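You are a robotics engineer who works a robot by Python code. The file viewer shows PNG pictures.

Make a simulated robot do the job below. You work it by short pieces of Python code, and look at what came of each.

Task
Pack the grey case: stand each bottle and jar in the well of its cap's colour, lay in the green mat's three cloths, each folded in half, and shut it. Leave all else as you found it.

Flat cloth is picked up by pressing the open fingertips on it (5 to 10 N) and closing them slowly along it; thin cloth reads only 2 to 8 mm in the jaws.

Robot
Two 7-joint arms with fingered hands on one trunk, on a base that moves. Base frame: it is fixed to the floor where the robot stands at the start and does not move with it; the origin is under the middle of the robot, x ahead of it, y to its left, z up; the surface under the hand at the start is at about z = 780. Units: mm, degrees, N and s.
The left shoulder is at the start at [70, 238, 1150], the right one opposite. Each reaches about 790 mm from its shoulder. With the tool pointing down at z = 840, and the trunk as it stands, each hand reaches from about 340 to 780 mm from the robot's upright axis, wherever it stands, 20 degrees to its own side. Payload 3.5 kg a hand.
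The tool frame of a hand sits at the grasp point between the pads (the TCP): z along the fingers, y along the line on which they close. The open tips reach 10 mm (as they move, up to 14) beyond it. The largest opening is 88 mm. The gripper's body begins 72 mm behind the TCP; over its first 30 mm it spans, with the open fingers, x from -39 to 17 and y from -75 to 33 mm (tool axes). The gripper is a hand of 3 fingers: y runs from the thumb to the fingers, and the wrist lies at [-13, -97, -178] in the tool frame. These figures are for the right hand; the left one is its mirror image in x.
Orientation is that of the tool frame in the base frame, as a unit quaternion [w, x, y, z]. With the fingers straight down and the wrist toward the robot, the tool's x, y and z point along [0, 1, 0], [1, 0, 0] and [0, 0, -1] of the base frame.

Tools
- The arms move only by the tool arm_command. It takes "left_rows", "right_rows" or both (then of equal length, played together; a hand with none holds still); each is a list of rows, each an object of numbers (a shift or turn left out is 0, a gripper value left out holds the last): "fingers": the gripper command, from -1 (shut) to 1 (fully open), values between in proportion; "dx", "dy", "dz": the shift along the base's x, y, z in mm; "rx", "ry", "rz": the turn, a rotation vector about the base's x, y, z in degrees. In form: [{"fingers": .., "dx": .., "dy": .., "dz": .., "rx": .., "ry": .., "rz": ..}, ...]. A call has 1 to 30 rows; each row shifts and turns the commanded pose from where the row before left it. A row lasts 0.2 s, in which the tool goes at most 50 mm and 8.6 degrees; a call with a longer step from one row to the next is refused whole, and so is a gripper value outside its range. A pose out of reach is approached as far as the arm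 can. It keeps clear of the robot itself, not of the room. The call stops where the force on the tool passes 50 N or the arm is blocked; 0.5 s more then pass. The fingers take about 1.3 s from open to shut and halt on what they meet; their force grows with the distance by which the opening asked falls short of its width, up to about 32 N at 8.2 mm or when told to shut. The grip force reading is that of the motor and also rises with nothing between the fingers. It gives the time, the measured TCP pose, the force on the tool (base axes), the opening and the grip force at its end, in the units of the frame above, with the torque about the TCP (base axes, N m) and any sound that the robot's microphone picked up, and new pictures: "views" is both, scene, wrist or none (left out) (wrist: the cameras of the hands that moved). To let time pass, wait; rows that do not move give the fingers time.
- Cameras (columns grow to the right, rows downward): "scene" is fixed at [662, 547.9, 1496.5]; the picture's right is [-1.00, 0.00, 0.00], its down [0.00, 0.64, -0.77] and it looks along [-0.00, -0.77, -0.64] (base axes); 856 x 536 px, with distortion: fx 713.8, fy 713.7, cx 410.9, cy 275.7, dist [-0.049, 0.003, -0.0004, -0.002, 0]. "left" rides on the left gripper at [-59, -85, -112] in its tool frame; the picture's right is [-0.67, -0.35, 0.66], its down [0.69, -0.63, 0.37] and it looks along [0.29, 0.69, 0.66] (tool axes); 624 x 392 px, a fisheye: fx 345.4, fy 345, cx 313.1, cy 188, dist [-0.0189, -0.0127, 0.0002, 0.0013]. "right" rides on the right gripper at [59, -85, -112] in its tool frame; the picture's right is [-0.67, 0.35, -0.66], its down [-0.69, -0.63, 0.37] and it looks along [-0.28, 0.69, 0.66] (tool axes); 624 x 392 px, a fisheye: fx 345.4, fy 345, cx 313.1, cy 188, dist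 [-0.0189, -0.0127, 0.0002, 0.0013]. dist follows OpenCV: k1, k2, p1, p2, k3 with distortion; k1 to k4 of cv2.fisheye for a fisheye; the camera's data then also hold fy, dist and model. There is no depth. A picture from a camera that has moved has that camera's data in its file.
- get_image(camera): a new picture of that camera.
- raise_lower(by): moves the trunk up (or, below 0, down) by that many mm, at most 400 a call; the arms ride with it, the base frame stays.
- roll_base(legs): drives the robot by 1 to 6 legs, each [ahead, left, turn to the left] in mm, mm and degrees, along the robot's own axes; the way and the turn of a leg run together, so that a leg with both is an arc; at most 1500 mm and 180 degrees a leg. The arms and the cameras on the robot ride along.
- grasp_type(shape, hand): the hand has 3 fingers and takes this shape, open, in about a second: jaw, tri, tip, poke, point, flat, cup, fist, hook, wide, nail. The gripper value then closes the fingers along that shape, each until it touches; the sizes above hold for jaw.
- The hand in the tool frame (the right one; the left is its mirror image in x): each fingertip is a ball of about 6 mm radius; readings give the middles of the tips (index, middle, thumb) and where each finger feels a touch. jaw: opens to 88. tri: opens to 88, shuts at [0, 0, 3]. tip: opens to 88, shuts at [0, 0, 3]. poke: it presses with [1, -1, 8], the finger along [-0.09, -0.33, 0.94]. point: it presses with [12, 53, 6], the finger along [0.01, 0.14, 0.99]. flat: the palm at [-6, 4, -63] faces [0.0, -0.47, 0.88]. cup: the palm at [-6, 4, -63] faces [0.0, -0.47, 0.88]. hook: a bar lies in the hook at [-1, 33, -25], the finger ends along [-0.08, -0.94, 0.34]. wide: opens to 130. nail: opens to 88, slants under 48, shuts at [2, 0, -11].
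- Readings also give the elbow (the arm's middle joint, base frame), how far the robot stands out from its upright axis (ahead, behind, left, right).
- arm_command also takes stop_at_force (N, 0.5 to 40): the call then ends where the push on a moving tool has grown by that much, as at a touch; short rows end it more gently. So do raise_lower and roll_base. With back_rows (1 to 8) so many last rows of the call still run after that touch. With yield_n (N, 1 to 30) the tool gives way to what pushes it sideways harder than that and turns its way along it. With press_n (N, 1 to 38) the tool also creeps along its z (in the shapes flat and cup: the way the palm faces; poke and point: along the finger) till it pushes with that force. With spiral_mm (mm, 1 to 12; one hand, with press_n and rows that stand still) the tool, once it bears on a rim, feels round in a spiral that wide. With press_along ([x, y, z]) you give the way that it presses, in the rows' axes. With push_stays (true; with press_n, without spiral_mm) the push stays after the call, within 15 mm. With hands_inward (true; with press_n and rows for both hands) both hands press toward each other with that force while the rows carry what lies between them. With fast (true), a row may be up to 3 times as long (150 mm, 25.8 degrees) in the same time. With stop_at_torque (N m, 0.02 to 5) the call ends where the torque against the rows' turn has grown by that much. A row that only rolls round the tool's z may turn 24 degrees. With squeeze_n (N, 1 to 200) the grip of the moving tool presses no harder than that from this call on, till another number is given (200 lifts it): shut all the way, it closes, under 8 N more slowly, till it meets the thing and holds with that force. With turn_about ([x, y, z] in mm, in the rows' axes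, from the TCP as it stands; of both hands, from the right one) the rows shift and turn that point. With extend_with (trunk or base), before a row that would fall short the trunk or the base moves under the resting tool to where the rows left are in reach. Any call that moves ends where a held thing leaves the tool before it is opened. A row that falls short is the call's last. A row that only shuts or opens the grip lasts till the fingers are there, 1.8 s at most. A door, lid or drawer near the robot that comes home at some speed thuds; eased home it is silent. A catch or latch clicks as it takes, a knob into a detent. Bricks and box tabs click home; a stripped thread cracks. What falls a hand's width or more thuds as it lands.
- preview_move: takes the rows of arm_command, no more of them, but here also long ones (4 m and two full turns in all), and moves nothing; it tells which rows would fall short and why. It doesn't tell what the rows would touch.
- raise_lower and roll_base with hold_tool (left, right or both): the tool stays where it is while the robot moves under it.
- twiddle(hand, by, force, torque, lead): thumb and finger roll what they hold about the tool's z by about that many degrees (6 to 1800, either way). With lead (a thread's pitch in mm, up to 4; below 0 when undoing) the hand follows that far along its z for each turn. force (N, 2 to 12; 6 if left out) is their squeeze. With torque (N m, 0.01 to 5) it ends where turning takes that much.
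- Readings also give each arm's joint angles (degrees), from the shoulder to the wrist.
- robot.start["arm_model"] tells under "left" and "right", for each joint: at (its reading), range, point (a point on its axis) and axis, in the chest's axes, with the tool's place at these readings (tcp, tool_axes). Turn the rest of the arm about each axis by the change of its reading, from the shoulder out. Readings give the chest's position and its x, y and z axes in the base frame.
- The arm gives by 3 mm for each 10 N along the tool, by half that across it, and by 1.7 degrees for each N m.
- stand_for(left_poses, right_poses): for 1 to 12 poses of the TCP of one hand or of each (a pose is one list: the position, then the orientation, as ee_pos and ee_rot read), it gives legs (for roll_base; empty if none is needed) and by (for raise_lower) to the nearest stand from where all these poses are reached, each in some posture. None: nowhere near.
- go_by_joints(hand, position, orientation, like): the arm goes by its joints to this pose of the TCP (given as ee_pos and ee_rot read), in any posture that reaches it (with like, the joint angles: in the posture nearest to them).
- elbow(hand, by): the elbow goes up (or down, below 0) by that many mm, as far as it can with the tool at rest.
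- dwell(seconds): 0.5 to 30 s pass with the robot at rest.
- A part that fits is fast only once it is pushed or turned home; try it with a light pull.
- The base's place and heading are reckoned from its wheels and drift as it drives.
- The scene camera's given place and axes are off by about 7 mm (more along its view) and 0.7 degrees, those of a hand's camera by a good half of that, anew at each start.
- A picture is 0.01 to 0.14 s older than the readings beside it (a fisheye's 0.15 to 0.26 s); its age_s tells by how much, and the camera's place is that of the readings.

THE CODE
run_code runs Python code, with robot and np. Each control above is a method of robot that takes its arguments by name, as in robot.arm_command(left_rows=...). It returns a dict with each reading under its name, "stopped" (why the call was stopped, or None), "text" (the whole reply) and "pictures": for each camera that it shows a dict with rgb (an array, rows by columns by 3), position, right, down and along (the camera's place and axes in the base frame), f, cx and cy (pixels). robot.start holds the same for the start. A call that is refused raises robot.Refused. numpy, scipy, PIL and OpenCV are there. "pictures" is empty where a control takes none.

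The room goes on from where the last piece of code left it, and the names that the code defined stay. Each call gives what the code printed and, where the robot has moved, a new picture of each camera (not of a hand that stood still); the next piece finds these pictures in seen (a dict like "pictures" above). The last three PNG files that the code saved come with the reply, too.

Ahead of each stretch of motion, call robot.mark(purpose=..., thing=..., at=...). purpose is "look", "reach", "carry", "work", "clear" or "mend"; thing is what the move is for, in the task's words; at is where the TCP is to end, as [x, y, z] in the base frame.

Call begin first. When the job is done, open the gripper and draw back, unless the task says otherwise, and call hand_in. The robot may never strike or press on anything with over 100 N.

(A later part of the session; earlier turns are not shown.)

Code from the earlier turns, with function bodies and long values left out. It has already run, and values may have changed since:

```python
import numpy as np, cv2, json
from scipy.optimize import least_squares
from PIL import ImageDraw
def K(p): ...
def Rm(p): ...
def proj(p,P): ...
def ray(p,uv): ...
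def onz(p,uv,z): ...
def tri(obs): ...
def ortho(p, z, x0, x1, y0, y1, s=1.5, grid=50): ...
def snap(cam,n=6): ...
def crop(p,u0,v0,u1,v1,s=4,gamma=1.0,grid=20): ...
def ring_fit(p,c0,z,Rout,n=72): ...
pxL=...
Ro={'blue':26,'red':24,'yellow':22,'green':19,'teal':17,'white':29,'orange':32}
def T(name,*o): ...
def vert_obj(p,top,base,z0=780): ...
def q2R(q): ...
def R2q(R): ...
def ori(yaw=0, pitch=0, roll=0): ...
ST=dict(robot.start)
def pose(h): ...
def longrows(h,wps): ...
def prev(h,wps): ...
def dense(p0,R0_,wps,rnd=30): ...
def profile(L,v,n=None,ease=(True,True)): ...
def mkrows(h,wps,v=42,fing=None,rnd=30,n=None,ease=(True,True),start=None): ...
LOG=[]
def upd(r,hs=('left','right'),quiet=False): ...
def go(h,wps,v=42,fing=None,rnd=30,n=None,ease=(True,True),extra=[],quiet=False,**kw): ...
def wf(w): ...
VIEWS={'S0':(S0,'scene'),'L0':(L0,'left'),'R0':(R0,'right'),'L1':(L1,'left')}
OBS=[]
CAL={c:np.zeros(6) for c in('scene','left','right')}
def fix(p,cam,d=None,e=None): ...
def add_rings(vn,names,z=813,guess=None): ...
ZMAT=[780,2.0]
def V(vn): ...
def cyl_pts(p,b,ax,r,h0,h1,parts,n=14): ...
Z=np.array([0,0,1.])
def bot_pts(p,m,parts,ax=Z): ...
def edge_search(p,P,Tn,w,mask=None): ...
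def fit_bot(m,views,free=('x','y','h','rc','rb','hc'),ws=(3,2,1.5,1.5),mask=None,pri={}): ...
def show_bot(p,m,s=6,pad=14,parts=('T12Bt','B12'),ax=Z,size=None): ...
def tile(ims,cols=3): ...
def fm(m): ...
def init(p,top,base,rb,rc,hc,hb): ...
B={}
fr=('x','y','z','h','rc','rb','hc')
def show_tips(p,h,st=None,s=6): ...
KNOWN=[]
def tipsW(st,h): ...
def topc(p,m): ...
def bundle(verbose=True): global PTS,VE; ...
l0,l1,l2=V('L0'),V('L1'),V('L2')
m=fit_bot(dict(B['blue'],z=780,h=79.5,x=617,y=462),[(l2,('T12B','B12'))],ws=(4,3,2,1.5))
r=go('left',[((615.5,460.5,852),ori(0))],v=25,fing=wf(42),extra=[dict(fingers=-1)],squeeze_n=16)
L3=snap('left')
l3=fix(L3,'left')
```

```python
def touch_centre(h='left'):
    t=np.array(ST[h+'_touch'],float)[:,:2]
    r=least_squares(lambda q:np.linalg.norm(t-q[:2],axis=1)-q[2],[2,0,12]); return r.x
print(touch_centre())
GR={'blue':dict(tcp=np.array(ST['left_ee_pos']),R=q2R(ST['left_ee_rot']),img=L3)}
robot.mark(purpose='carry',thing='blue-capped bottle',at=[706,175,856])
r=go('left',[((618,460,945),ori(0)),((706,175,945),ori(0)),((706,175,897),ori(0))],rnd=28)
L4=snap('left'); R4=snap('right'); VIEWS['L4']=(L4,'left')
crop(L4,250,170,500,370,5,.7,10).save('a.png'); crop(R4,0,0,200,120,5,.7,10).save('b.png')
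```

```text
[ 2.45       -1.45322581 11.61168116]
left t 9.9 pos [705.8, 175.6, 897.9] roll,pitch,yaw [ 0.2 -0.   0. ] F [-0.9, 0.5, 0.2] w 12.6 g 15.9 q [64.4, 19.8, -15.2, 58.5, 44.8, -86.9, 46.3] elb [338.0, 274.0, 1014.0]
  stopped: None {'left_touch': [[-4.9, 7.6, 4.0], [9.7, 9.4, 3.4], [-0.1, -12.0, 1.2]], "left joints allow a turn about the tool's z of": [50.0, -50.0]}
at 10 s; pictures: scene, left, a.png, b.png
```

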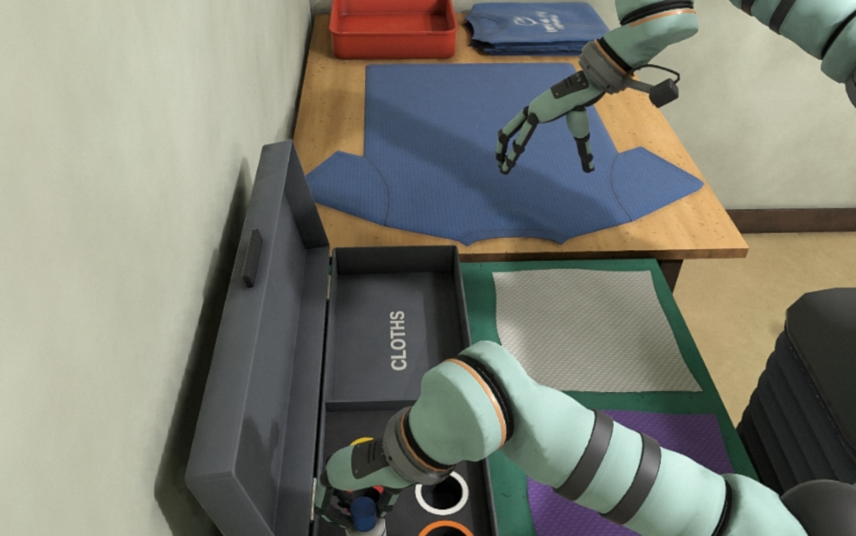

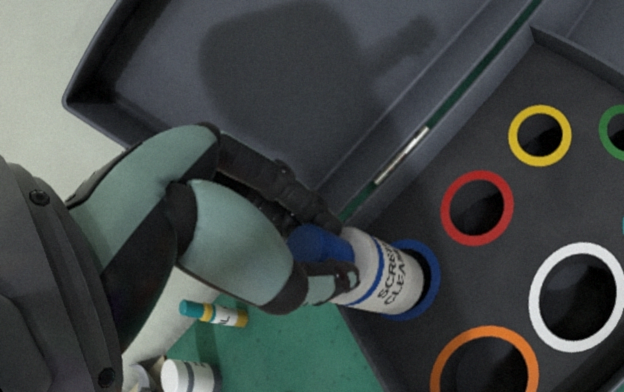

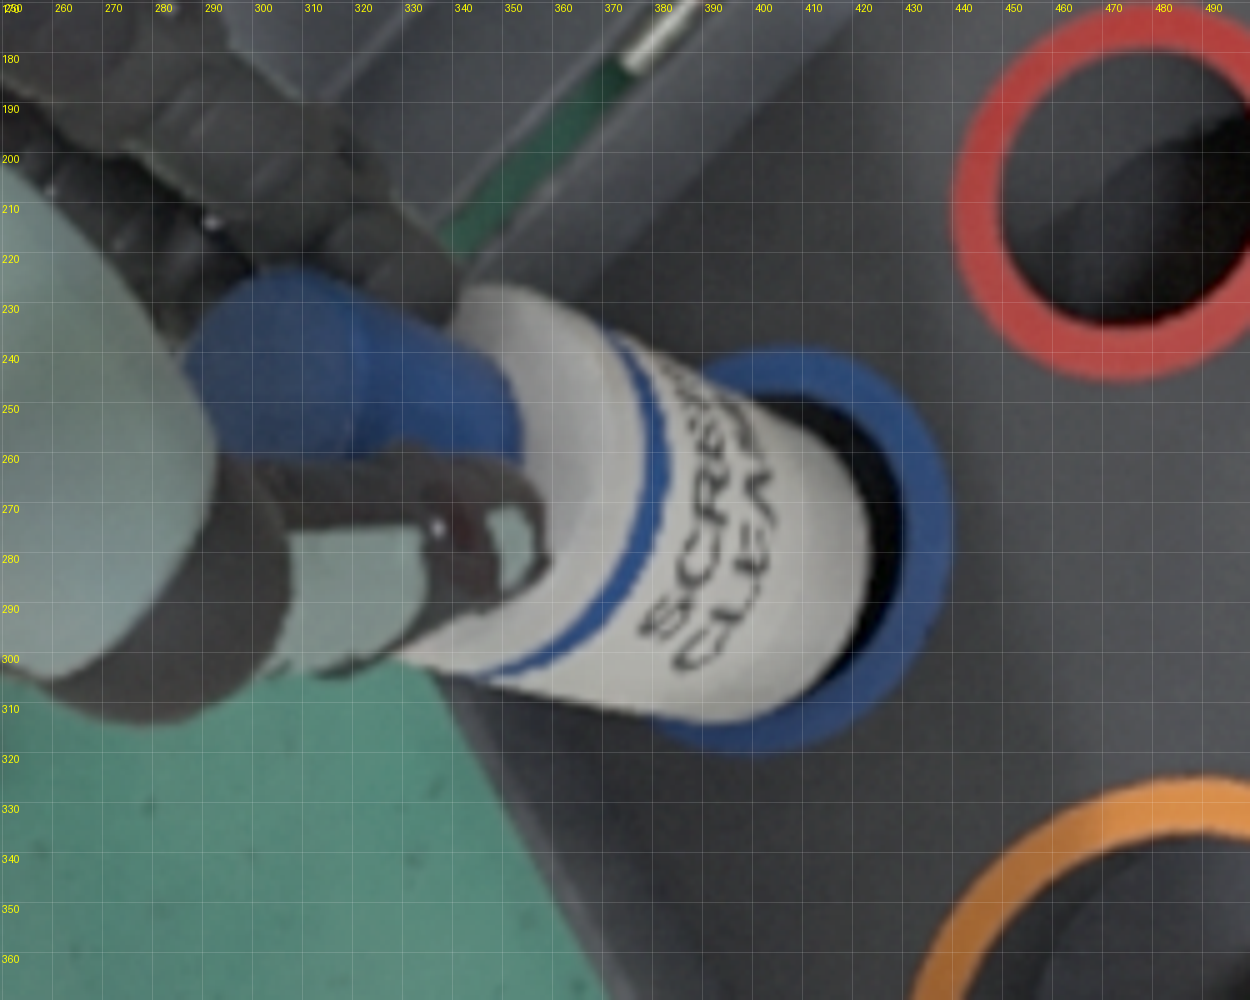

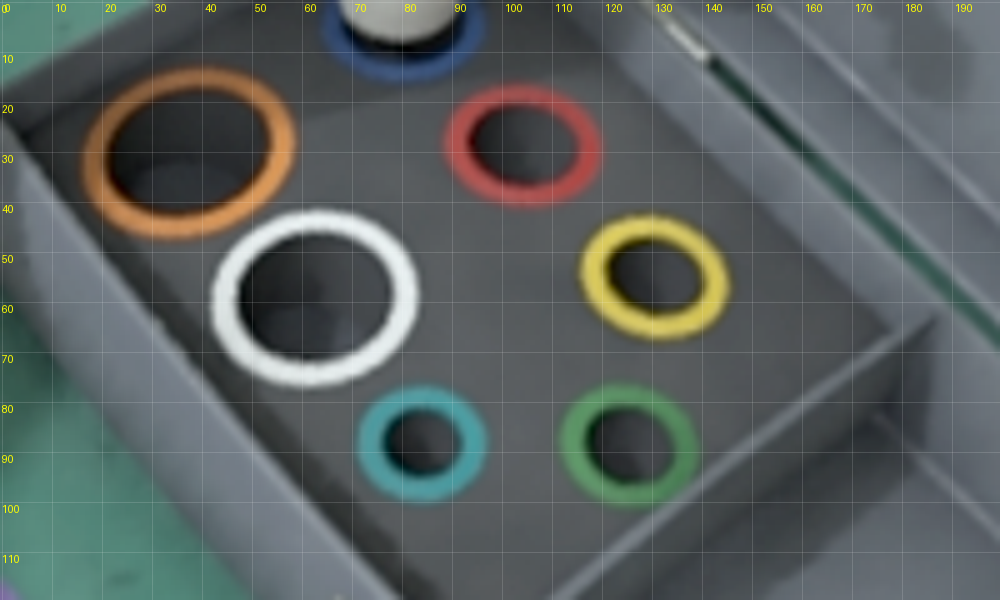

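```python
add_rings('L4',['red','yellow','white','orange','green'],z=816.5,guess=PTS)
bundle()
l4=V('L4')
def ring_fit2(p,c,z,ri,ro,mask_fn=None,w=2.5,n=60):
    c=np.array(c[:2],float); a=np.linspace(0,2*np.pi,n,endpoint=False); U=np.c_[np.cos(a),np.sin(a),0*a]; Tn=np.c_[-np.sin(a),np.cos(a),0*a]
    pts=lambda c:np.vstack([np.r_[c,z]+ri*U,np.r_[c,z]+ro*U])
    for w_ in(w,1.5,1.5):
        E,nn,Wt=edge_search(p,pts(c),np.vstack([Tn,Tn]),w_,mask_fn)
        r=least_squares(lambda c:((proj(p,pts(c))-E)*nn).sum(1)*Wt,c,loss='soft_l1',f_scale=.3); c=r.x
    return c,int((Wt>0).sum()),float(np.sqrt((r.fun**2).sum()/max(1,(Wt>0).sum())))
def bot_mask(p,m,grow=2.5,ax=Z):
    a=np.linspace(0,2*np.pi,40); U=np.c_[np.cos(a),np.sin(a),0*a]; b=np.array([m['x'],m['y'],m['z']])
    P=np.vstack([b+(m['rb']+grow)*U,b+ax*(m['h']+30)+(m['rb']+grow+8)*U]); mk=np.zeros(p['rgb'].shape[:2],np.uint8)
    cv2.fillConvexPoly(mk,cv2.convexHull(proj(p,P).round().astype(np.int32)),1); return mk
RI={};RO={}
for k in pxL:
    q,n=ring_fit(V('L4') if k in('red','yellow','white') else V('L1'),PTS[k][:2],PTS[k][2],Ro[k]); RI[k],RO[k]=q[2],q[3]
print({k:(round(RI[k],1),round(RO[k],1)) for k in RI})
def held(k,p,h='left'):
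    g=GR[k]; P,R=pose(h); b=np.array([B[k]['x'],B[k]['y'],B[k]['z']]); b=P+(R*g['R'].inv()).apply(b-g['tcp'])
    return dict(B[k],x=b[0],y=b[1],z=b[2])
m0=held('blue',l4); print('pred',fm(m0))
m=fit_bot(m0,[(l4,('','B12'))],free=('x','y'),ws=(4,3,2,1.5)); print(fm(m))
m2=fit_bot(m0,[(l4,('','B'))],free=('x','y'),ws=(4,3,2,1.5)); print('base only',fm(m2))
m3=fit_bot(m0,[(l4,('','B12')),(fix(R4,'right'),('','B'))],free=('x','y','z'),ws=(4,3,2,1.5)); print('two cams',fm(m3))
print('ring',ring_fit2(l4,PTS['blue'],PTS['blue'][2],RI['blue'],RO['blue'],bot_mask(l4,m)),PTS['blue'])
print('ringR',ring_fit2(fix(R4,'right'),PTS['blue'],PTS['blue'][2],RI['blue'],RO['blue'],bot_mask(fix(R4,'right'),m)))
show_bot(l4,m,size=800,pad=25).save('a.png')
```

```text
L4 red [710.1 112.8  18.   24.1] 72
L4 yellow [712.7  50.9  15.4  21.7] 72
L4 white [626.4 101.1  23.   29.1] 58
L4 orange [623.5 169.1  26.   32.1] 40
L4 green [668.5  11.   12.9  18.9] 29
cost 18.6 {'scene': [0.86, -4.16, 1.62, 0.17, 0.17, 0.51], 'left': [-0.42, 1.28, -1.61, -0.21, -0.19, -0.07], 'right': [0.07, -1.38, -3.26, -0.12, -0.03, 0.17]}
{'L0': [-0.16, -0.3, 0.21, -0.02, -0.01, -0.05], 'R0': [-0.24, 0.04, 0.34, -0.03, -0.02, 0.04], 'L1': [0.23, -0.1, -0.19, -0.04, 0.0, -0.03], 'L2': [-0.03, 0.11, 0.11, 0.01, -0.03, 0.02], 'L4': [-0.27, -0.04, -0.19, -0.01, 0.05, -0.03]}
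{'blue': [706.7, 177.4, 816.8], 'bluetop': [614.1, 461.1, 863.8], 'green': [667.8, 11.1, 816.8], 'hl1': [763.7, 100.3, 837.6], 'hl2': [761.5, 149.4, 836.6], 'hr1': [775.6, -187.3, 838.8], 'hr2': [778.6, -240.0, 837.0], 'lidl': [800.8, 216.8, 1019.5], 'lidr': [822.9, -303.6, 1021.2], 'orange': [623.2, 168.8, 816.8], 'orangetop': [615.8, 352.6, 836.9], 'pc': [517.8, -33.0, 781.9], 'pink': [509.9, 253.5, 781.7], 'purple': [513.5, 214.4, 781.7], 'red': [709.4, 112.7, 816.8], 'teal': [622.4, 45.1, 816.8], 'tealtop': [801.1, 360.1, 852.2], 'wc': [525.7, -66.6, 782.6], 'white': [626.0, 101.1, 816.8], 'whitetop': [759.5, 444.6, 835.0], 'ycap': [539.4, 257.8, 858.2], 'yellow': [712.0, 51.0, 816.8]}
{'blue': (np.float64(20.1), np.float64(26.8)), 'red': (np.float64(17.9), np.float64(24.1)), 'yellow': (np.float64(15.4), np.float64(21.6)), 'green': (np.float64(12.7), np.float64(19.1)), 'teal': (np.float64(10.7), np.float64(17.2)), 'white': (np.float64(22.9), np.float64(29.1)), 'orange': (np.float64(25.7), np.float64(32.1))}
pred {'x': np.float64(705.94), 'y': np.float64(178.37), 'z': np.float64(825.81), 'h': 80.0, 'rb': 19.33, 'rc': 11.83, 'hc': 22.28, 'hb': 45, 'rms': 0.33}
{'x': 703.87, 'y': 179.45, 'z': np.float64(825.81), 'h': 80.0, 'rb': 19.33, 'rc': 11.83, 'hc': 22.28, 'hb': 45, 'rms': 0.36}
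base only {'x': 703.73, 'y': 179.63, 'z': np.float64(825.81), 'h': 80.0, 'rb': 19.33, 'rc': 11.83, 'hc': 22.28, 'hb': 45, 'rms': 0.13}
two cams {'x': 703.84, 'y': 179.42, 'z': 825.91, 'h': 80.0, 'rb': 19.33, 'rc': 11.83, 'hc': 22.28, 'hb': 45, 'rms': 0.3}
ring (array([706.79624118, 177.41463428]), 52, 0.4544069567052125) [706.69948124 177.35550033 816.82300704]
ringR (array([706.54975919, 177.16773891]), 60, 0.1040369459897486)
at 10 s; pictures: a.png
```

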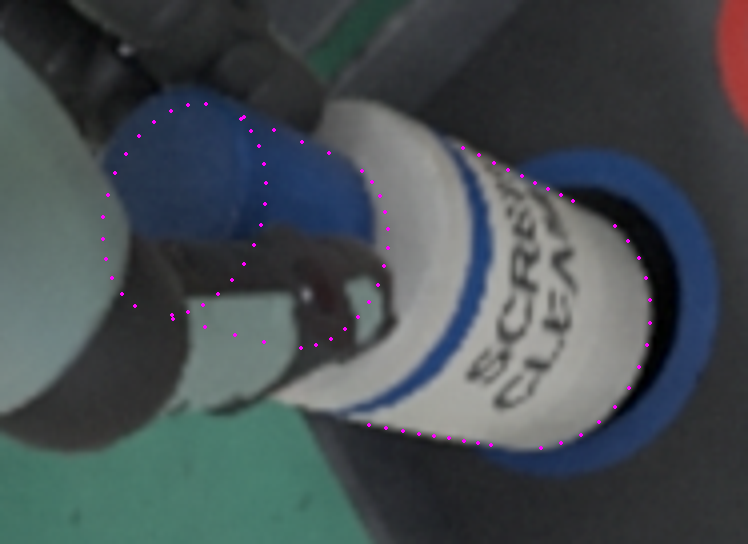

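```python
P,R=pose('left'); T1=P+[2.7,-2.0,0]
robot.mark(purpose='carry',thing='blue-capped bottle',at=[float(T1[0]),float(T1[1]),855.])
r=go('left',[(T1+[0,0,-4],ori(0)),(T1+[0,0,-46],ori(0))],v=5,rnd=1,stop_at_force=6)
print('foot z',held('blue',None)['z'])
```

```text
left t 12.7 pos [708.5, 173.6, 857.0] roll,pitch,yaw [ 0.2 -0.   0. ] F [-0.1, 0.6, 0.5] w 14.4 g 16.0 q [63.1, 18.6, -17.2, 53.2, 41.4, -78.6, 43.6] elb [335.0, 269.0, 1005.0]
  stopped: stopped in row 11 (left hand): the force on the tool changed by as much as was asked; the commanded pose now lies on the row's line, as far along as the tool got {'left_touch': [[-4.2, 6.8, 3.1], [8.1, 8.8, 2.5], [0.6, -12.5, 2.2]], "left joints allow a turn about the tool's z of": [40.0, -50.0], 'stopped in row 11 (left hand)': "the force on the tool changed by as much as was asked; the commanded pose now lies on the row's line, as far along as the tool got"}
foot z 784.9055890541099
at 13 s; pictures: scene, left
```

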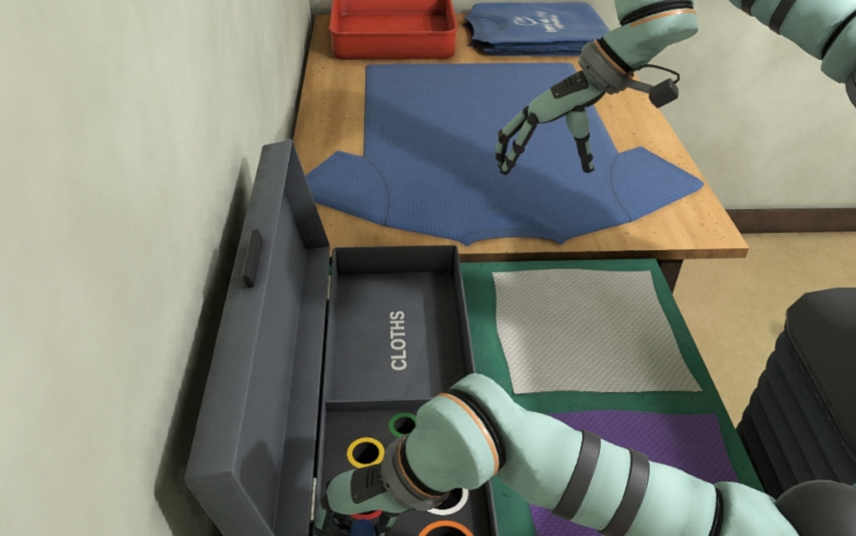

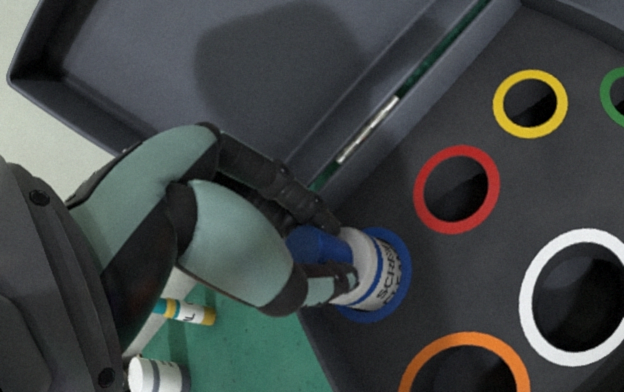

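```python
def release_and_go(k,nxt,name,Pn,yawn=0,w_rel=42,w_next=56,zclear=915,via=[]):
    P,R=pose('left')
    robot.mark(purpose='clear',thing=k,at=[float(P[0]),float(P[1]),float(zclear)])
    upd(robot.arm_command(left_rows=[dict(fingers=wf(w_rel))]),('left',),True)
    robot.mark(purpose='reach',thing=name,at=[float(x) for x in Pn])
    wps=[((P[0],P[1],zclear),R)]+via+[((Pn[0],Pn[1],max(zclear,Pn[2]+15)),ori(yawn)),(Pn,ori(yawn))]
    return go('left',wps,fing=[wf(w_rel)]+[wf(w_next)]*(len(wps)-1),rnd=25)
r=release_and_go('blue-capped bottle','yellow','yellow-capped bottle',(539.4,255.6,890))
L5=snap('left'); l5=fix(L5,'left')
m=fit_bot(dict(B['yellow'],x=539.4,y=257.8,h=77,rb=14),[(l5,('T12B','B12'))],free=('x','y','rc','rb','hc'),ws=(4,3,2,1.5)); print(fm(m))
m2=fit_bot(m,[(l5,('T12B','')),(V('L0'),('T12B','')),(V('L1'),('T12B',''))],free=('x','y','h','rc','hc')); print(fm(m2))
tile([show_bot(l5,m,size=600,pad=25),show_bot(l5,m2,size=600,pad=25)]).save('a.png')
```

```text
left t 16.7 pos [539.1, 254.8, 889.7] roll,pitch,yaw [-0.5 -0.   0. ] F [0.4, -0.7, 0.4] w 55.5 g 0.0 q [32.6, 27.4, -3.6, 110.0, 59.2, -114.5, 58.3] elb [216.0, 358.0, 912.0]
  stopped: None {"left joints allow a turn about the tool's z of": [150.0, -130.0]}
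{'x': 539.84, 'y': 256.98, 'z': 780.0, 'h': 77, 'rb': 13.87, 'rc': 8.85, 'hc': 19.26, 'hb': 42, 'rms': 0.47}
{'x': 540.11, 'y': 257.56, 'z': 780.0, 'h': 75.94, 'rb': 13.87, 'rc': 8.97, 'hc': 18.76, 'hb': 42, 'rms': 0.48}
at 17 s; pictures: scene, left, a.png
```

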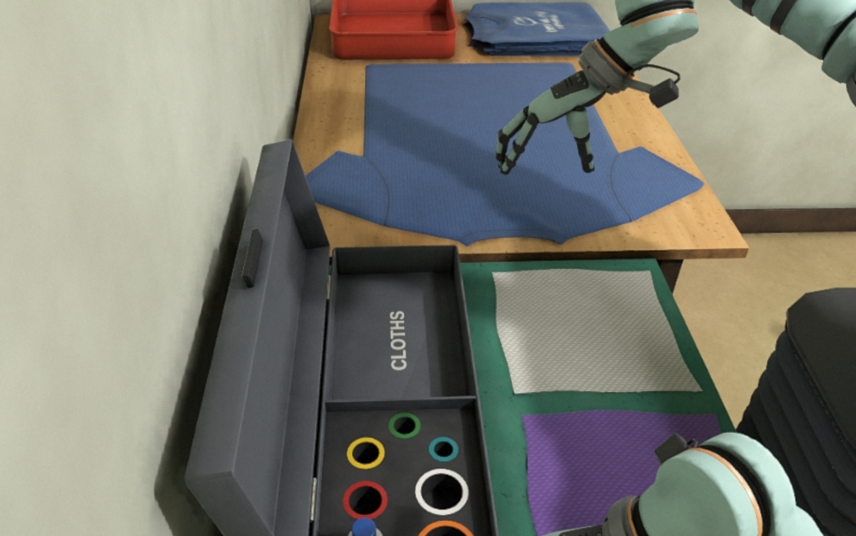

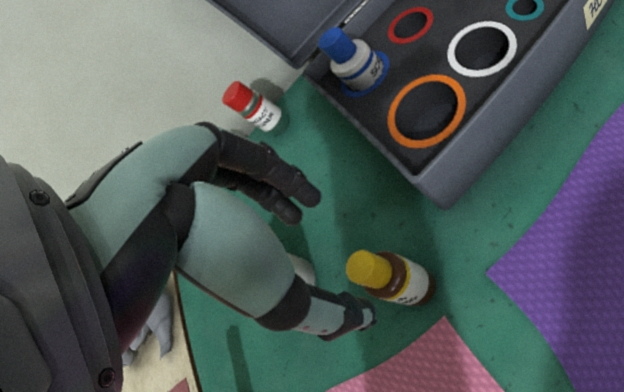

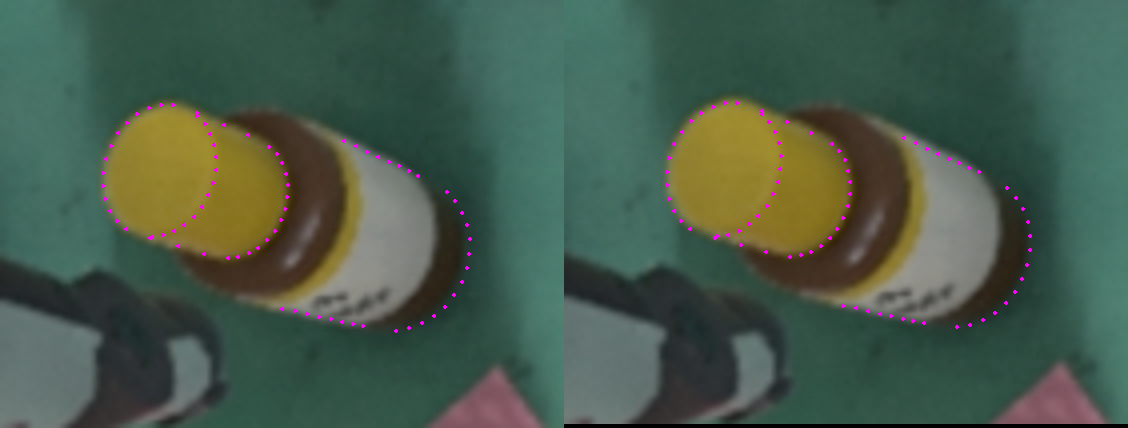

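```python
B['yellow']=m2
def grip(k,name,dz,sq,yaw=0,off=(2.2,-1.0),w=None):
    m=B[k]; Q=ori(yaw); T1=np.array([m['x'],m['y'],m['z']+m['h']-dz])-Q.apply([off[0],off[1],0])
    robot.mark(purpose='reach',thing=name,at=[float(x) for x in T1])
    r=go('left',[(T1,Q)],v=25,fing=wf(w or 2*m['rc']+20),extra=[dict(fingers=-1)],squeeze_n=sq)
    L=snap('left'); GR[k]=dict(tcp=np.array(ST['left_ee_pos']),R=q2R(ST['left_ee_rot']),img=L)
    print('tips',ST['left_fingertips'])
    if len(r.get('left_touch',[]))==3 and all(t is not None and len(t)==3 for t in r['left_touch']): print('centre',touch_centre())
    return fix(L,'left')
l=grip('yellow','yellow-capped bottle',6.5,9)
show_bot(l,B['yellow'],size=700,pad=40).save('a.png')
```

```text
left t 19.4 pos [541.1, 255.4, 848.9] roll,pitch,yaw [ 0.1 -0.1  0. ] F [0.2, -0.1, 0.3] w 9.2 g 9.0 q [29.3, 27.1, -6.2, 106.6, 52.4, -104.7, 53.4] elb [200.0, 359.0, 903.0]
  stopped: None {'left_touch': [[-1.8, 4.6, 4.0], [6.9, 7.1, 3.0], [1.0, -9.7, 2.4]], "left joints allow a turn about the tool's z of": [280.0, -130.0]}
tips [[-4.8, 7.6, 4.1], [9.9, 10.1, 3.4], [0.6, -14.3, 1.7]]
centre [ 4.67807245 -1.55569211  8.93632855]
at 19 s; pictures: scene, left, a.png
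```

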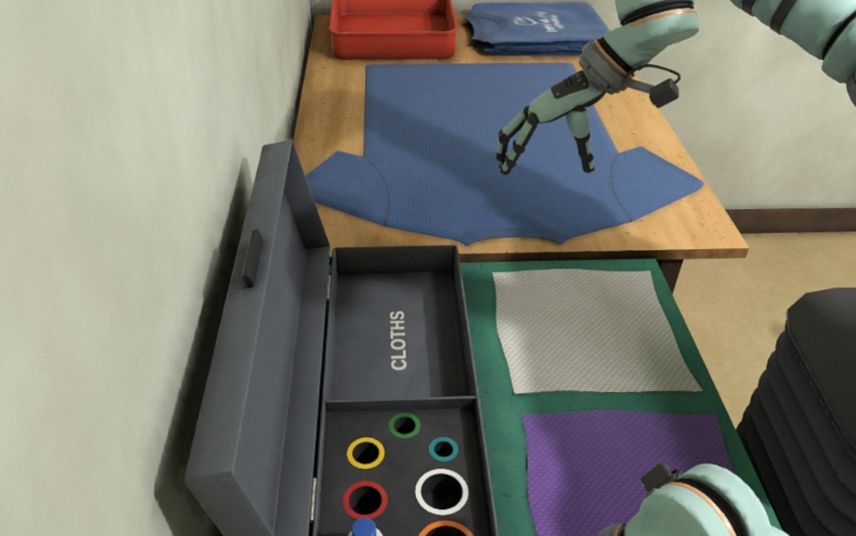

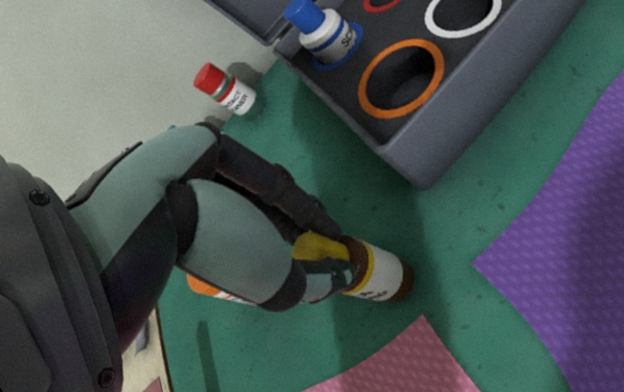

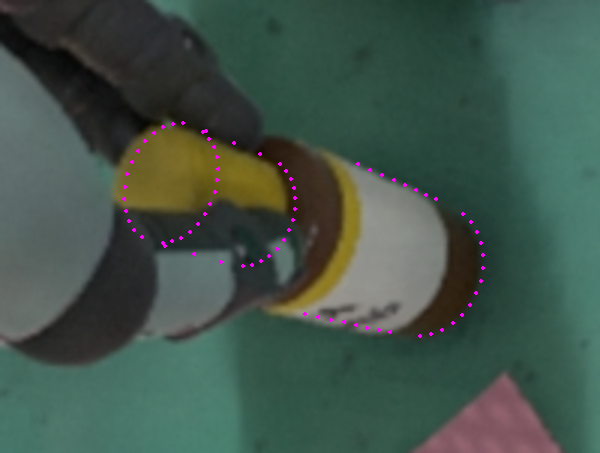

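```python
def label_model(k,views,z0,hb):
    m=fit_bot(dict(B[k],z=B[k]['z']+z0,hb=hb),[(p,('','B12')) for p in views],free=('z','rb'),ws=(4,3,2,1.5)); return m['z']-B[k]['z'],m['rb'],hb
LB={}
LB['yellow']=label_model('yellow',[l5],13,25); print(LB)
def carry(k,name,zfoot=865,yaw=0,over=9,via=[]):
    P,R=pose('left'); m=held(k,None); Q=ori(yaw); off=(Q*R.inv()).apply(np.array([m['x'],m['y'],m['z']])-P)
    Wp=PTS[k]; Tw=Wp+[0,0,over]-off; zt=zfoot-off[2]
    robot.mark(purpose='carry',thing=name,at=[float(Tw[0]),float(Tw[1]),float(785-off[2])])
    return go('left',[((P[0],P[1],zt),R)]+[((a,b,zt),ori(c)) for a,b,c in via]+[((Tw[0],Tw[1],zt),Q),(Tw,Q)],rnd=25)
def measure(k,right=True):
    l=fix(snap('left'),'left'); rr=fix(snap('right'),'right'); m0=held(k,l); print('pred',np.round([m0['x'],m0['y'],m0['z']],2))
    dz=0
    if k in LB: dz,rb,hb=LB[k]; m0=dict(m0,z=m0['z']+dz,rb=rb,hb=hb,h=m0['h']-dz)
    m=fit_bot(m0,[(l,('','B12'))],free=('x','y'),ws=(5,3,2,1.5)); m=fit_bot(m,[(l,('','B'))],free=('x','y'),ws=(2,1.5)); print('left  foot',np.round([m['x'],m['y'],m['z']-dz,m['rms']],2))
    ims=[show_bot(l,m,size=600,pad=25)]
    mk=dict(m,z=m['z']-dz)
    c=ring_fit2(l,PTS[k],PTS[k][2],RI[k],RO[k],bot_mask(l,mk)); print('left  ring',c,PTS[k].round(2))
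    if right:
        m2=fit_bot(m,[(rr,('','B12'))],free=('x','y'),ws=(2,1.5)); print('right foot',np.round([m2['x'],m2['y'],m2['rms']],2))
        print('right ring',ring_fit2(rr,PTS[k],PTS[k][2],RI[k],RO[k],bot_mask(rr,mk))); ims.append(show_bot(rr,m2,size=600,pad=15))
    tile(ims).save('a.png'); d=c[0]-[m['x'],m['y']]; print('shift',d.round(2)); return d
carry('yellow','yellow-capped bottle')
d=measure('yellow')
```

```text
{'yellow': (15.580929461786127, 14.21735219845651, 25)}
left t 22.7 pos [713.4, 49.8, 895.9] roll,pitch,yaw [ 0.2 -0.   0. ] F [-0.3, -0.3, -0.9] w 8.5 g 8.8 q [76.6, 7.4, -23.3, 39.9, 38.1, -79.0, 54.2] elb [355.0, 189.0, 1055.0]
  stopped: None {'left_touch': [[-1.9, 4.1, 3.1], [7.7, 7.0, 3.5], [0.5, -9.1, 3.0]], "left joints allow a turn about the tool's z of": [40.0, -20.0]}
pred [712.51  52.06 827.  ]
left  foot [7.1225e+02 5.3160e+01 8.2700e+02 1.6000e-01]
left  ring (array([712.77532706,  52.08244309]), 62, 0.16414050131867203) [712.01  50.97 816.83]
right foot [7.1097e+02 5.1680e+01 1.3000e-01]
right ring (array([711.59639145,  50.88760198]), 73, 0.14974196491571454)
shift [ 0.52 -1.08]
at 23 s; pictures: scene, left, a.png
```

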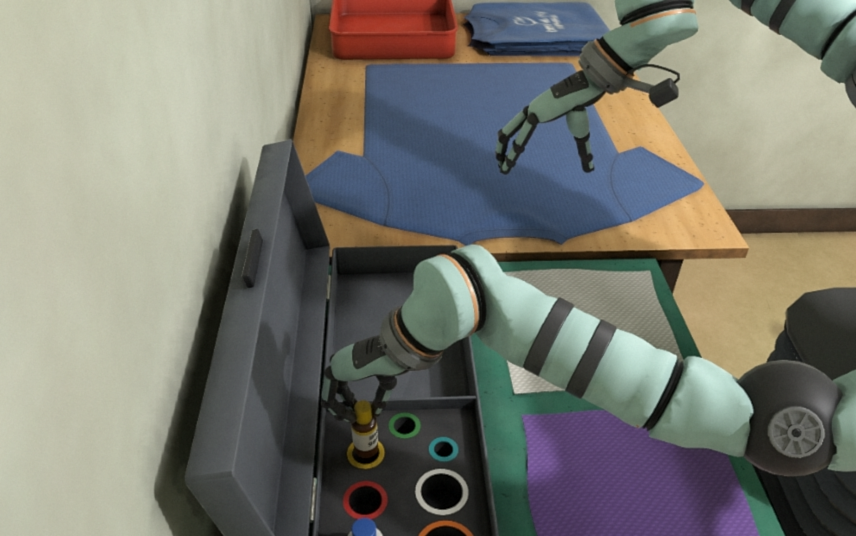

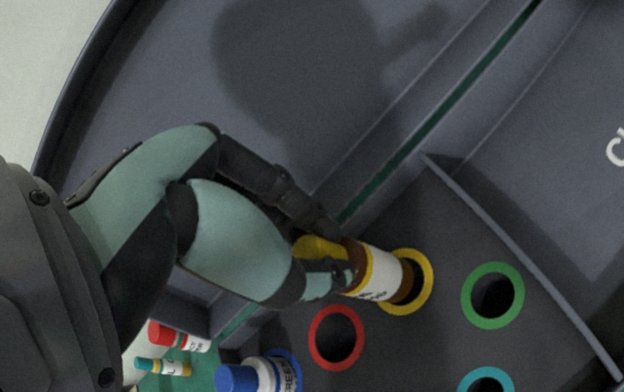

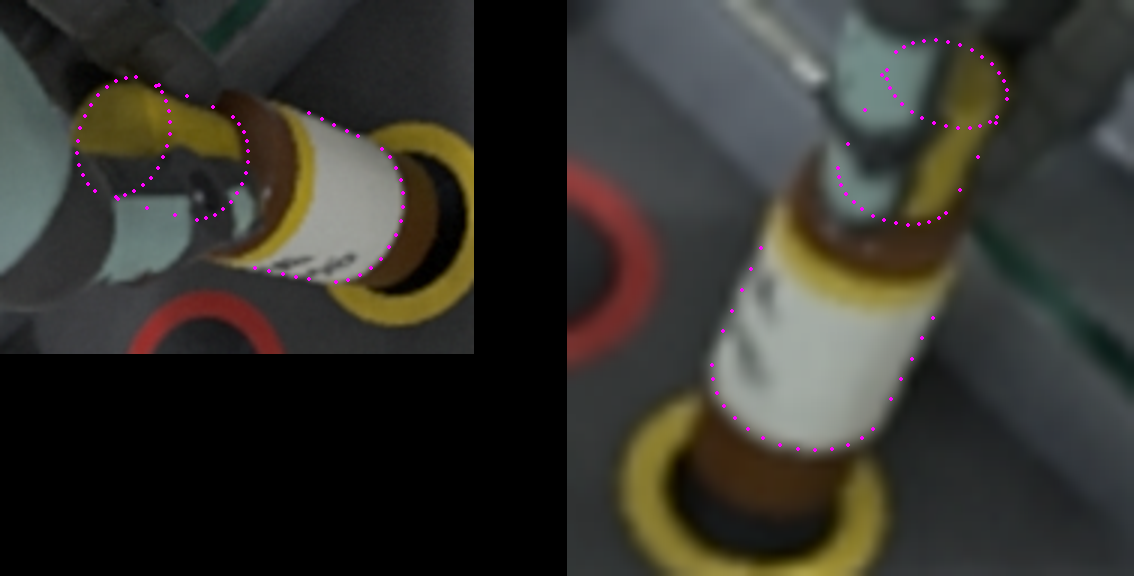

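```python
def insert(k,name,d,yaw=0,F=6):
    P,R=pose('left'); T1=P+[d[0],d[1],0]; dz=held(k,None)['z']-781
    robot.mark(purpose='carry',thing=name,at=[float(T1[0]),float(T1[1]),float(P[2]-dz+4)])
    r=go('left',[(T1+[0,0,-4],R),(T1+[0,0,-dz],R)],v=5,rnd=1,stop_at_force=F,quiet=True)
    z=held(k,None)['z']; print('stopped:',(r['stopped'] or 'no')[:40],'pos',r['left_ee_pos'],'F',r['left_force'],'w',r['left_width'],'foot z',round(z,1)); return z
z=insert('yellow','yellow-capped bottle',(0.55,-0.95))
```

```text
stopped: stopped in row 11 (left hand): the force pos [713.8, 47.9, 853.3] F [0.1, -0.5, 1.5] w 9.6 foot z 784.4
at 26 s; pictures: scene, left
```

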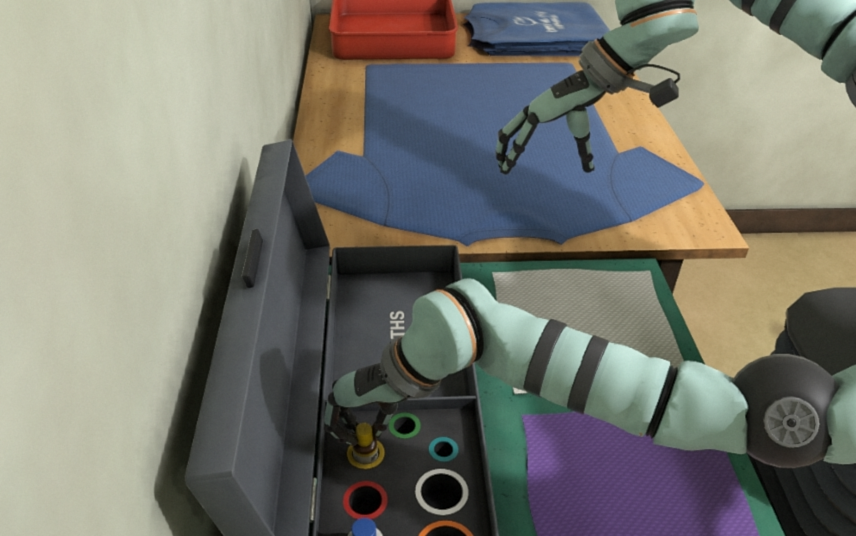

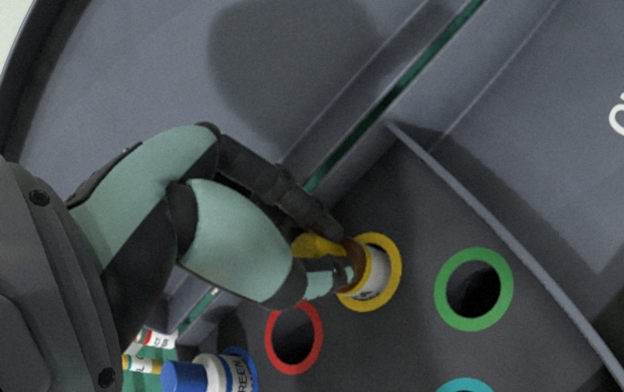

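```python
r=release_and_go('yellow-capped bottle','green','green-capped bottle',(535,460.5,892),w_rel=38,zclear=910)
L6=snap('left'); l6=fix(L6,'left')
m=fit_bot(dict(B['green'],z=780,h=79,hc=13),[(l6,('T12B','B12'))],ws=(5,4,3,2,1.5)); print(fm(m))
m2=fit_bot(m,[(l6,('T12B','B12')),(V('L1'),('T12B','B12')),(V('L2'),('T12B','B12'))],free=fr); print(fm(m2))
tile([show_bot(l6,m,size=600,pad=25),show_bot(l6,m2,size=600,pad=25)]).save('a.png')
```

```text
left t 31.0 pos [534.8, 460.2, 892.6] roll,pitch,yaw [-0.1  0.1 -0.2] F [0.2, 0.5, -0.2] w 56.6 g 0.1 q [25.6, 44.9, 14.7, 93.1, 73.3, -97.9, 28.5] elb [174.0, 446.0, 954.0]
  stopped: None {"left joints allow a turn about the tool's z of": [100.0, -150.0]}
{'x': 534.88, 'y': 461.47, 'z': 780, 'h': 80.25, 'rb': 11.72, 'rc': 11.19, 'hc': 13.76, 'hb': 45, 'rms': 0.28}
{'x': 533.65, 'y': 460.94, 'z': 782.89, 'h': 79.56, 'rb': 11.41, 'rc': 10.81, 'hc': 14.01, 'hb': 45, 'rms': 0.61}
at 31 s; pictures: scene, left, a.png
```

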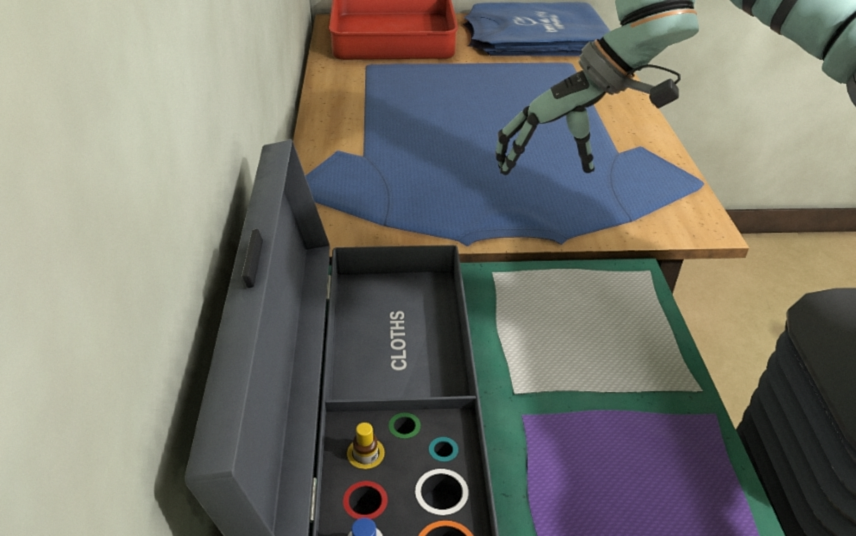

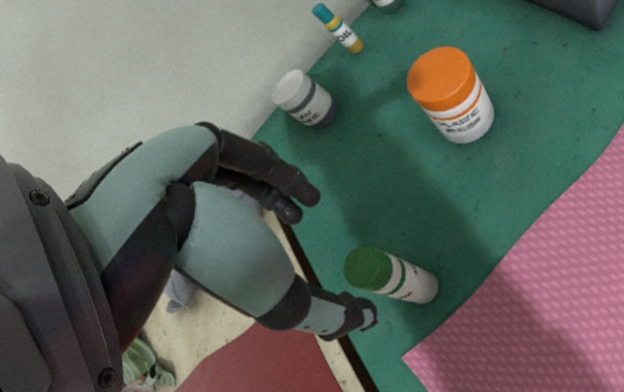

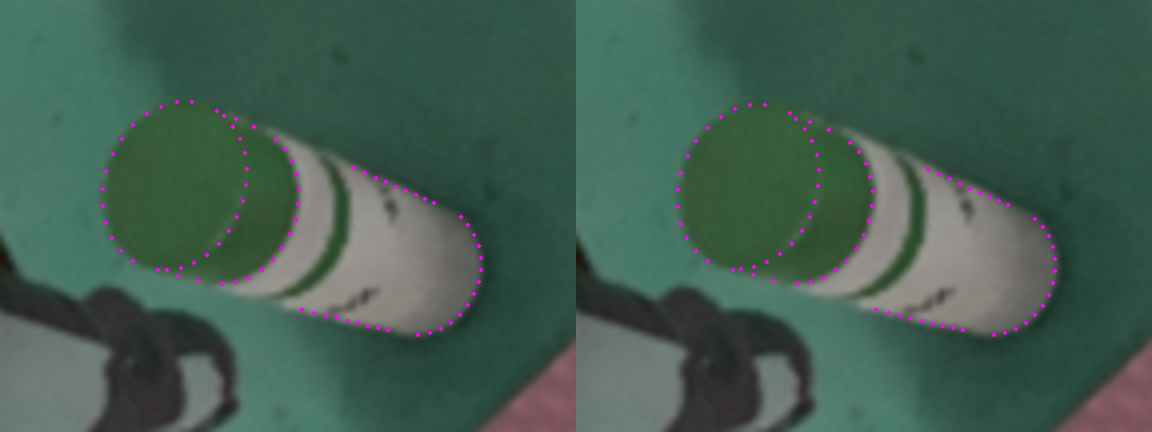

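```python
B['green']=m
l=grip('green','green-capped bottle',7,10)
show_bot(l,B['green'],size=600,pad=40).save('g.png')
if 10<ST['left_width']<24 and ST['left_gripper_force']>6:
    carry('green','green-capped bottle')
    d=measure('green')
```

```text
left t 33.4 pos [535.7, 459.3, 852.8] roll,pitch,yaw [-0.1  0.1 -0.2] F [0.6, -0.4, 1.1] w 16.3 g 10.4 q [23.5, 42.0, 13.6, 90.4, 68.4, -91.2, 23.6] elb [166.0, 437.0, 939.0]
  stopped: None {'left_touch': [[-3.3, 7.8, 3.0], [7.8, 9.8, 2.7], [-0.4, -12.0, 1.2]], "left joints allow a turn about the tool's z of": [90.0, -150.0]}
tips [[-5.1, 11.8, 3.1], [9.4, 14.2, 2.7], [0.3, -16.3, 2.0]]
centre [ 4.05805036 -1.23467949 11.65188133]
left t 37.7 pos [668.5, 9.6, 898.9] roll,pitch,yaw [ 0.2 -0.1  0.2] F [0.9, -1.1, -0.1] w 15.2 g 6.7 q [71.8, 8.5, -32.1, 56.5, 43.9, -91.2, 69.3] elb [346.0, 199.0, 1030.0]
  stopped: None {'left_touch': [[-2.5, 6.2, 2.2], [7.2, 9.2, 2.5], [0.8, -11.6, 1.9]], "left joints allow a turn about the tool's z of": [60.0, -40.0]}
pred [667.46  12.18 826.12]
left  foot [6.6615e+02 1.2950e+01 8.2612e+02 1.4000e-01]
left  ring (array([668.09354678,  11.48169826]), 61, 0.41186286476726697) [667.8   11.13 816.81]
right foot [6.662e+02 1.243e+01 3.400e-01]
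right ring (array([667.45832179,  10.8194598 ]), 70, 0.39784998986246517)
shift [ 1.95 -1.47]
at 38 s; pictures: scene, left, g.png, a.png
```

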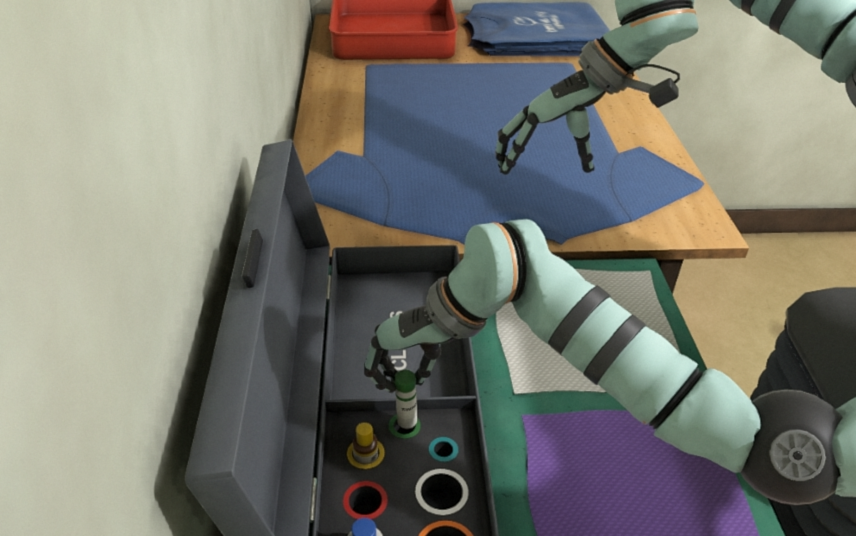

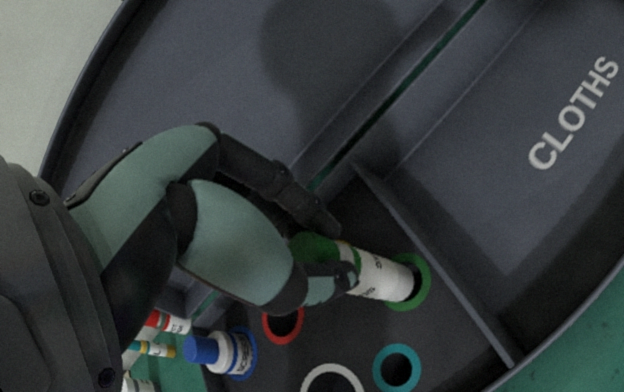

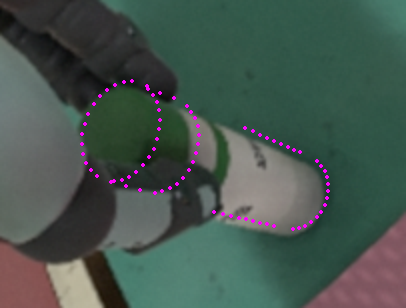

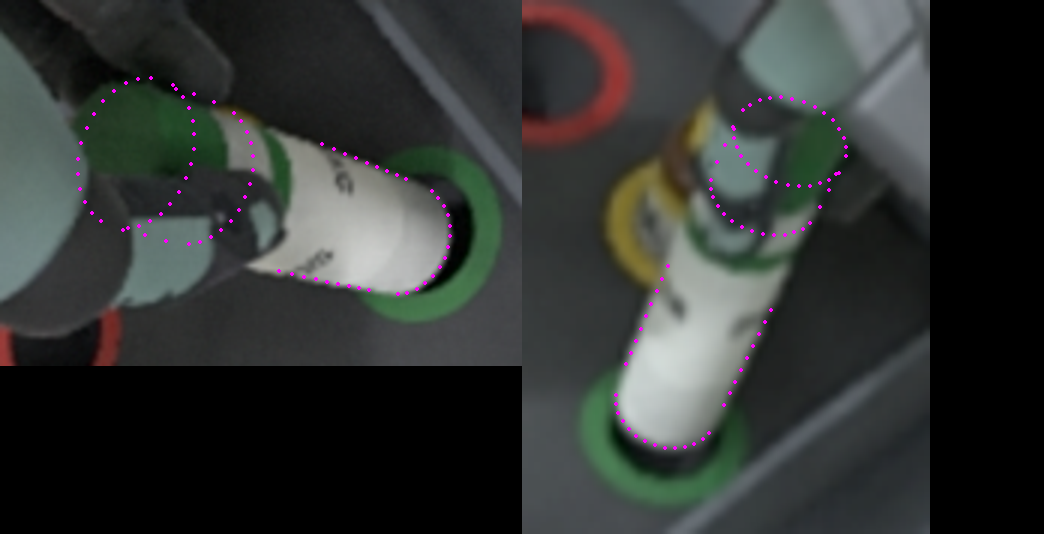

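```python
z=insert('green','green-capped bottle',(1.8,-1.5))
```

```text
stopped: stopped in row 11 (left hand): the force pos [670.9, 7.3, 856.4] F [-1.5, 0.1, 1.9] w 13.7 foot z 783.6
at 41 s; pictures: scene, left
```

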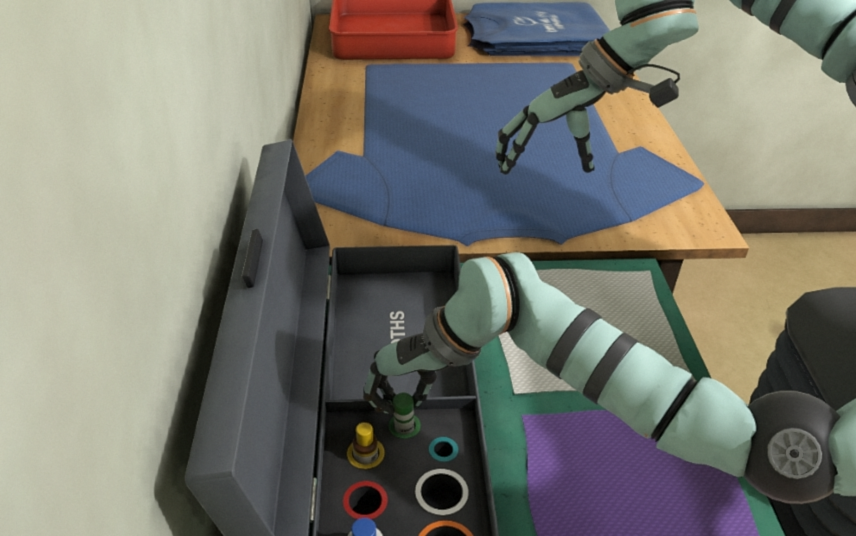

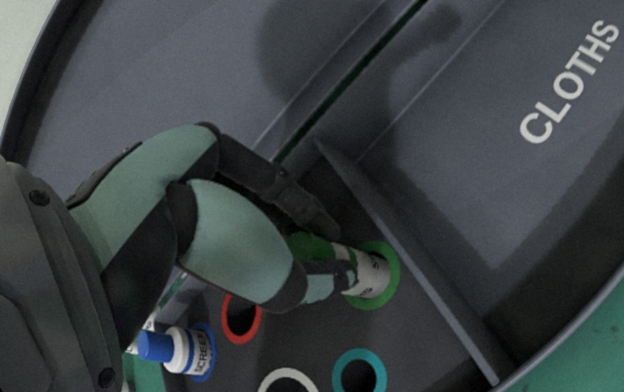

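```python
r=release_and_go('green-capped bottle','orange','orange-capped jar',(617,350.2,870),w_rel=40,w_next=72,zclear=910)
L7=snap('left'); l7=fix(L7,'left')
m=fit_bot(dict(B['orange'],z=780,h=56.5,hc=11.5),[(l7,('TB','B12'))],ws=(4,3,2,1.5)); print(fm(m))
m2=fit_bot(m,[(l7,('TB','B12')),(V('L1'),('TB','B12')),(V('L2'),('TB','B12')),(l6,('TB','B12'))],free=fr); print(fm(m2))
tile([show_bot(l7,m,size=600,pad=25),show_bot(l7,m2,size=600,pad=25)]).save('a.png')
```

```text
left t 45.6 pos [616.6, 349.2, 870.3] roll,pitch,yaw [ 0.1 -0.1  0.2] F [-0.3, 2.5, 0.0] w 72.2 g 0.1 q [40.9, 42.6, -9.9, 83.3, 62.6, -87.1, 40.6] elb [244.0, 414.0, 976.0]
  stopped: None {"left joints allow a turn about the tool's z of": [80.0, -110.0]}
{'x': 615.78, 'y': 351.78, 'z': 780, 'h': 57.18, 'rb': 24.94, 'rc': 24.41, 'hc': 12.77, 'hb': 35, 'rms': 0.32}
{'x': 615.88, 'y': 352.03, 'z': 781.22, 'h': 55.6, 'rb': 25.02, 'rc': 24.69, 'hc': 11.3, 'hb': 35, 'rms': 0.82}
at 46 s; pictures: scene, left, a.png
```

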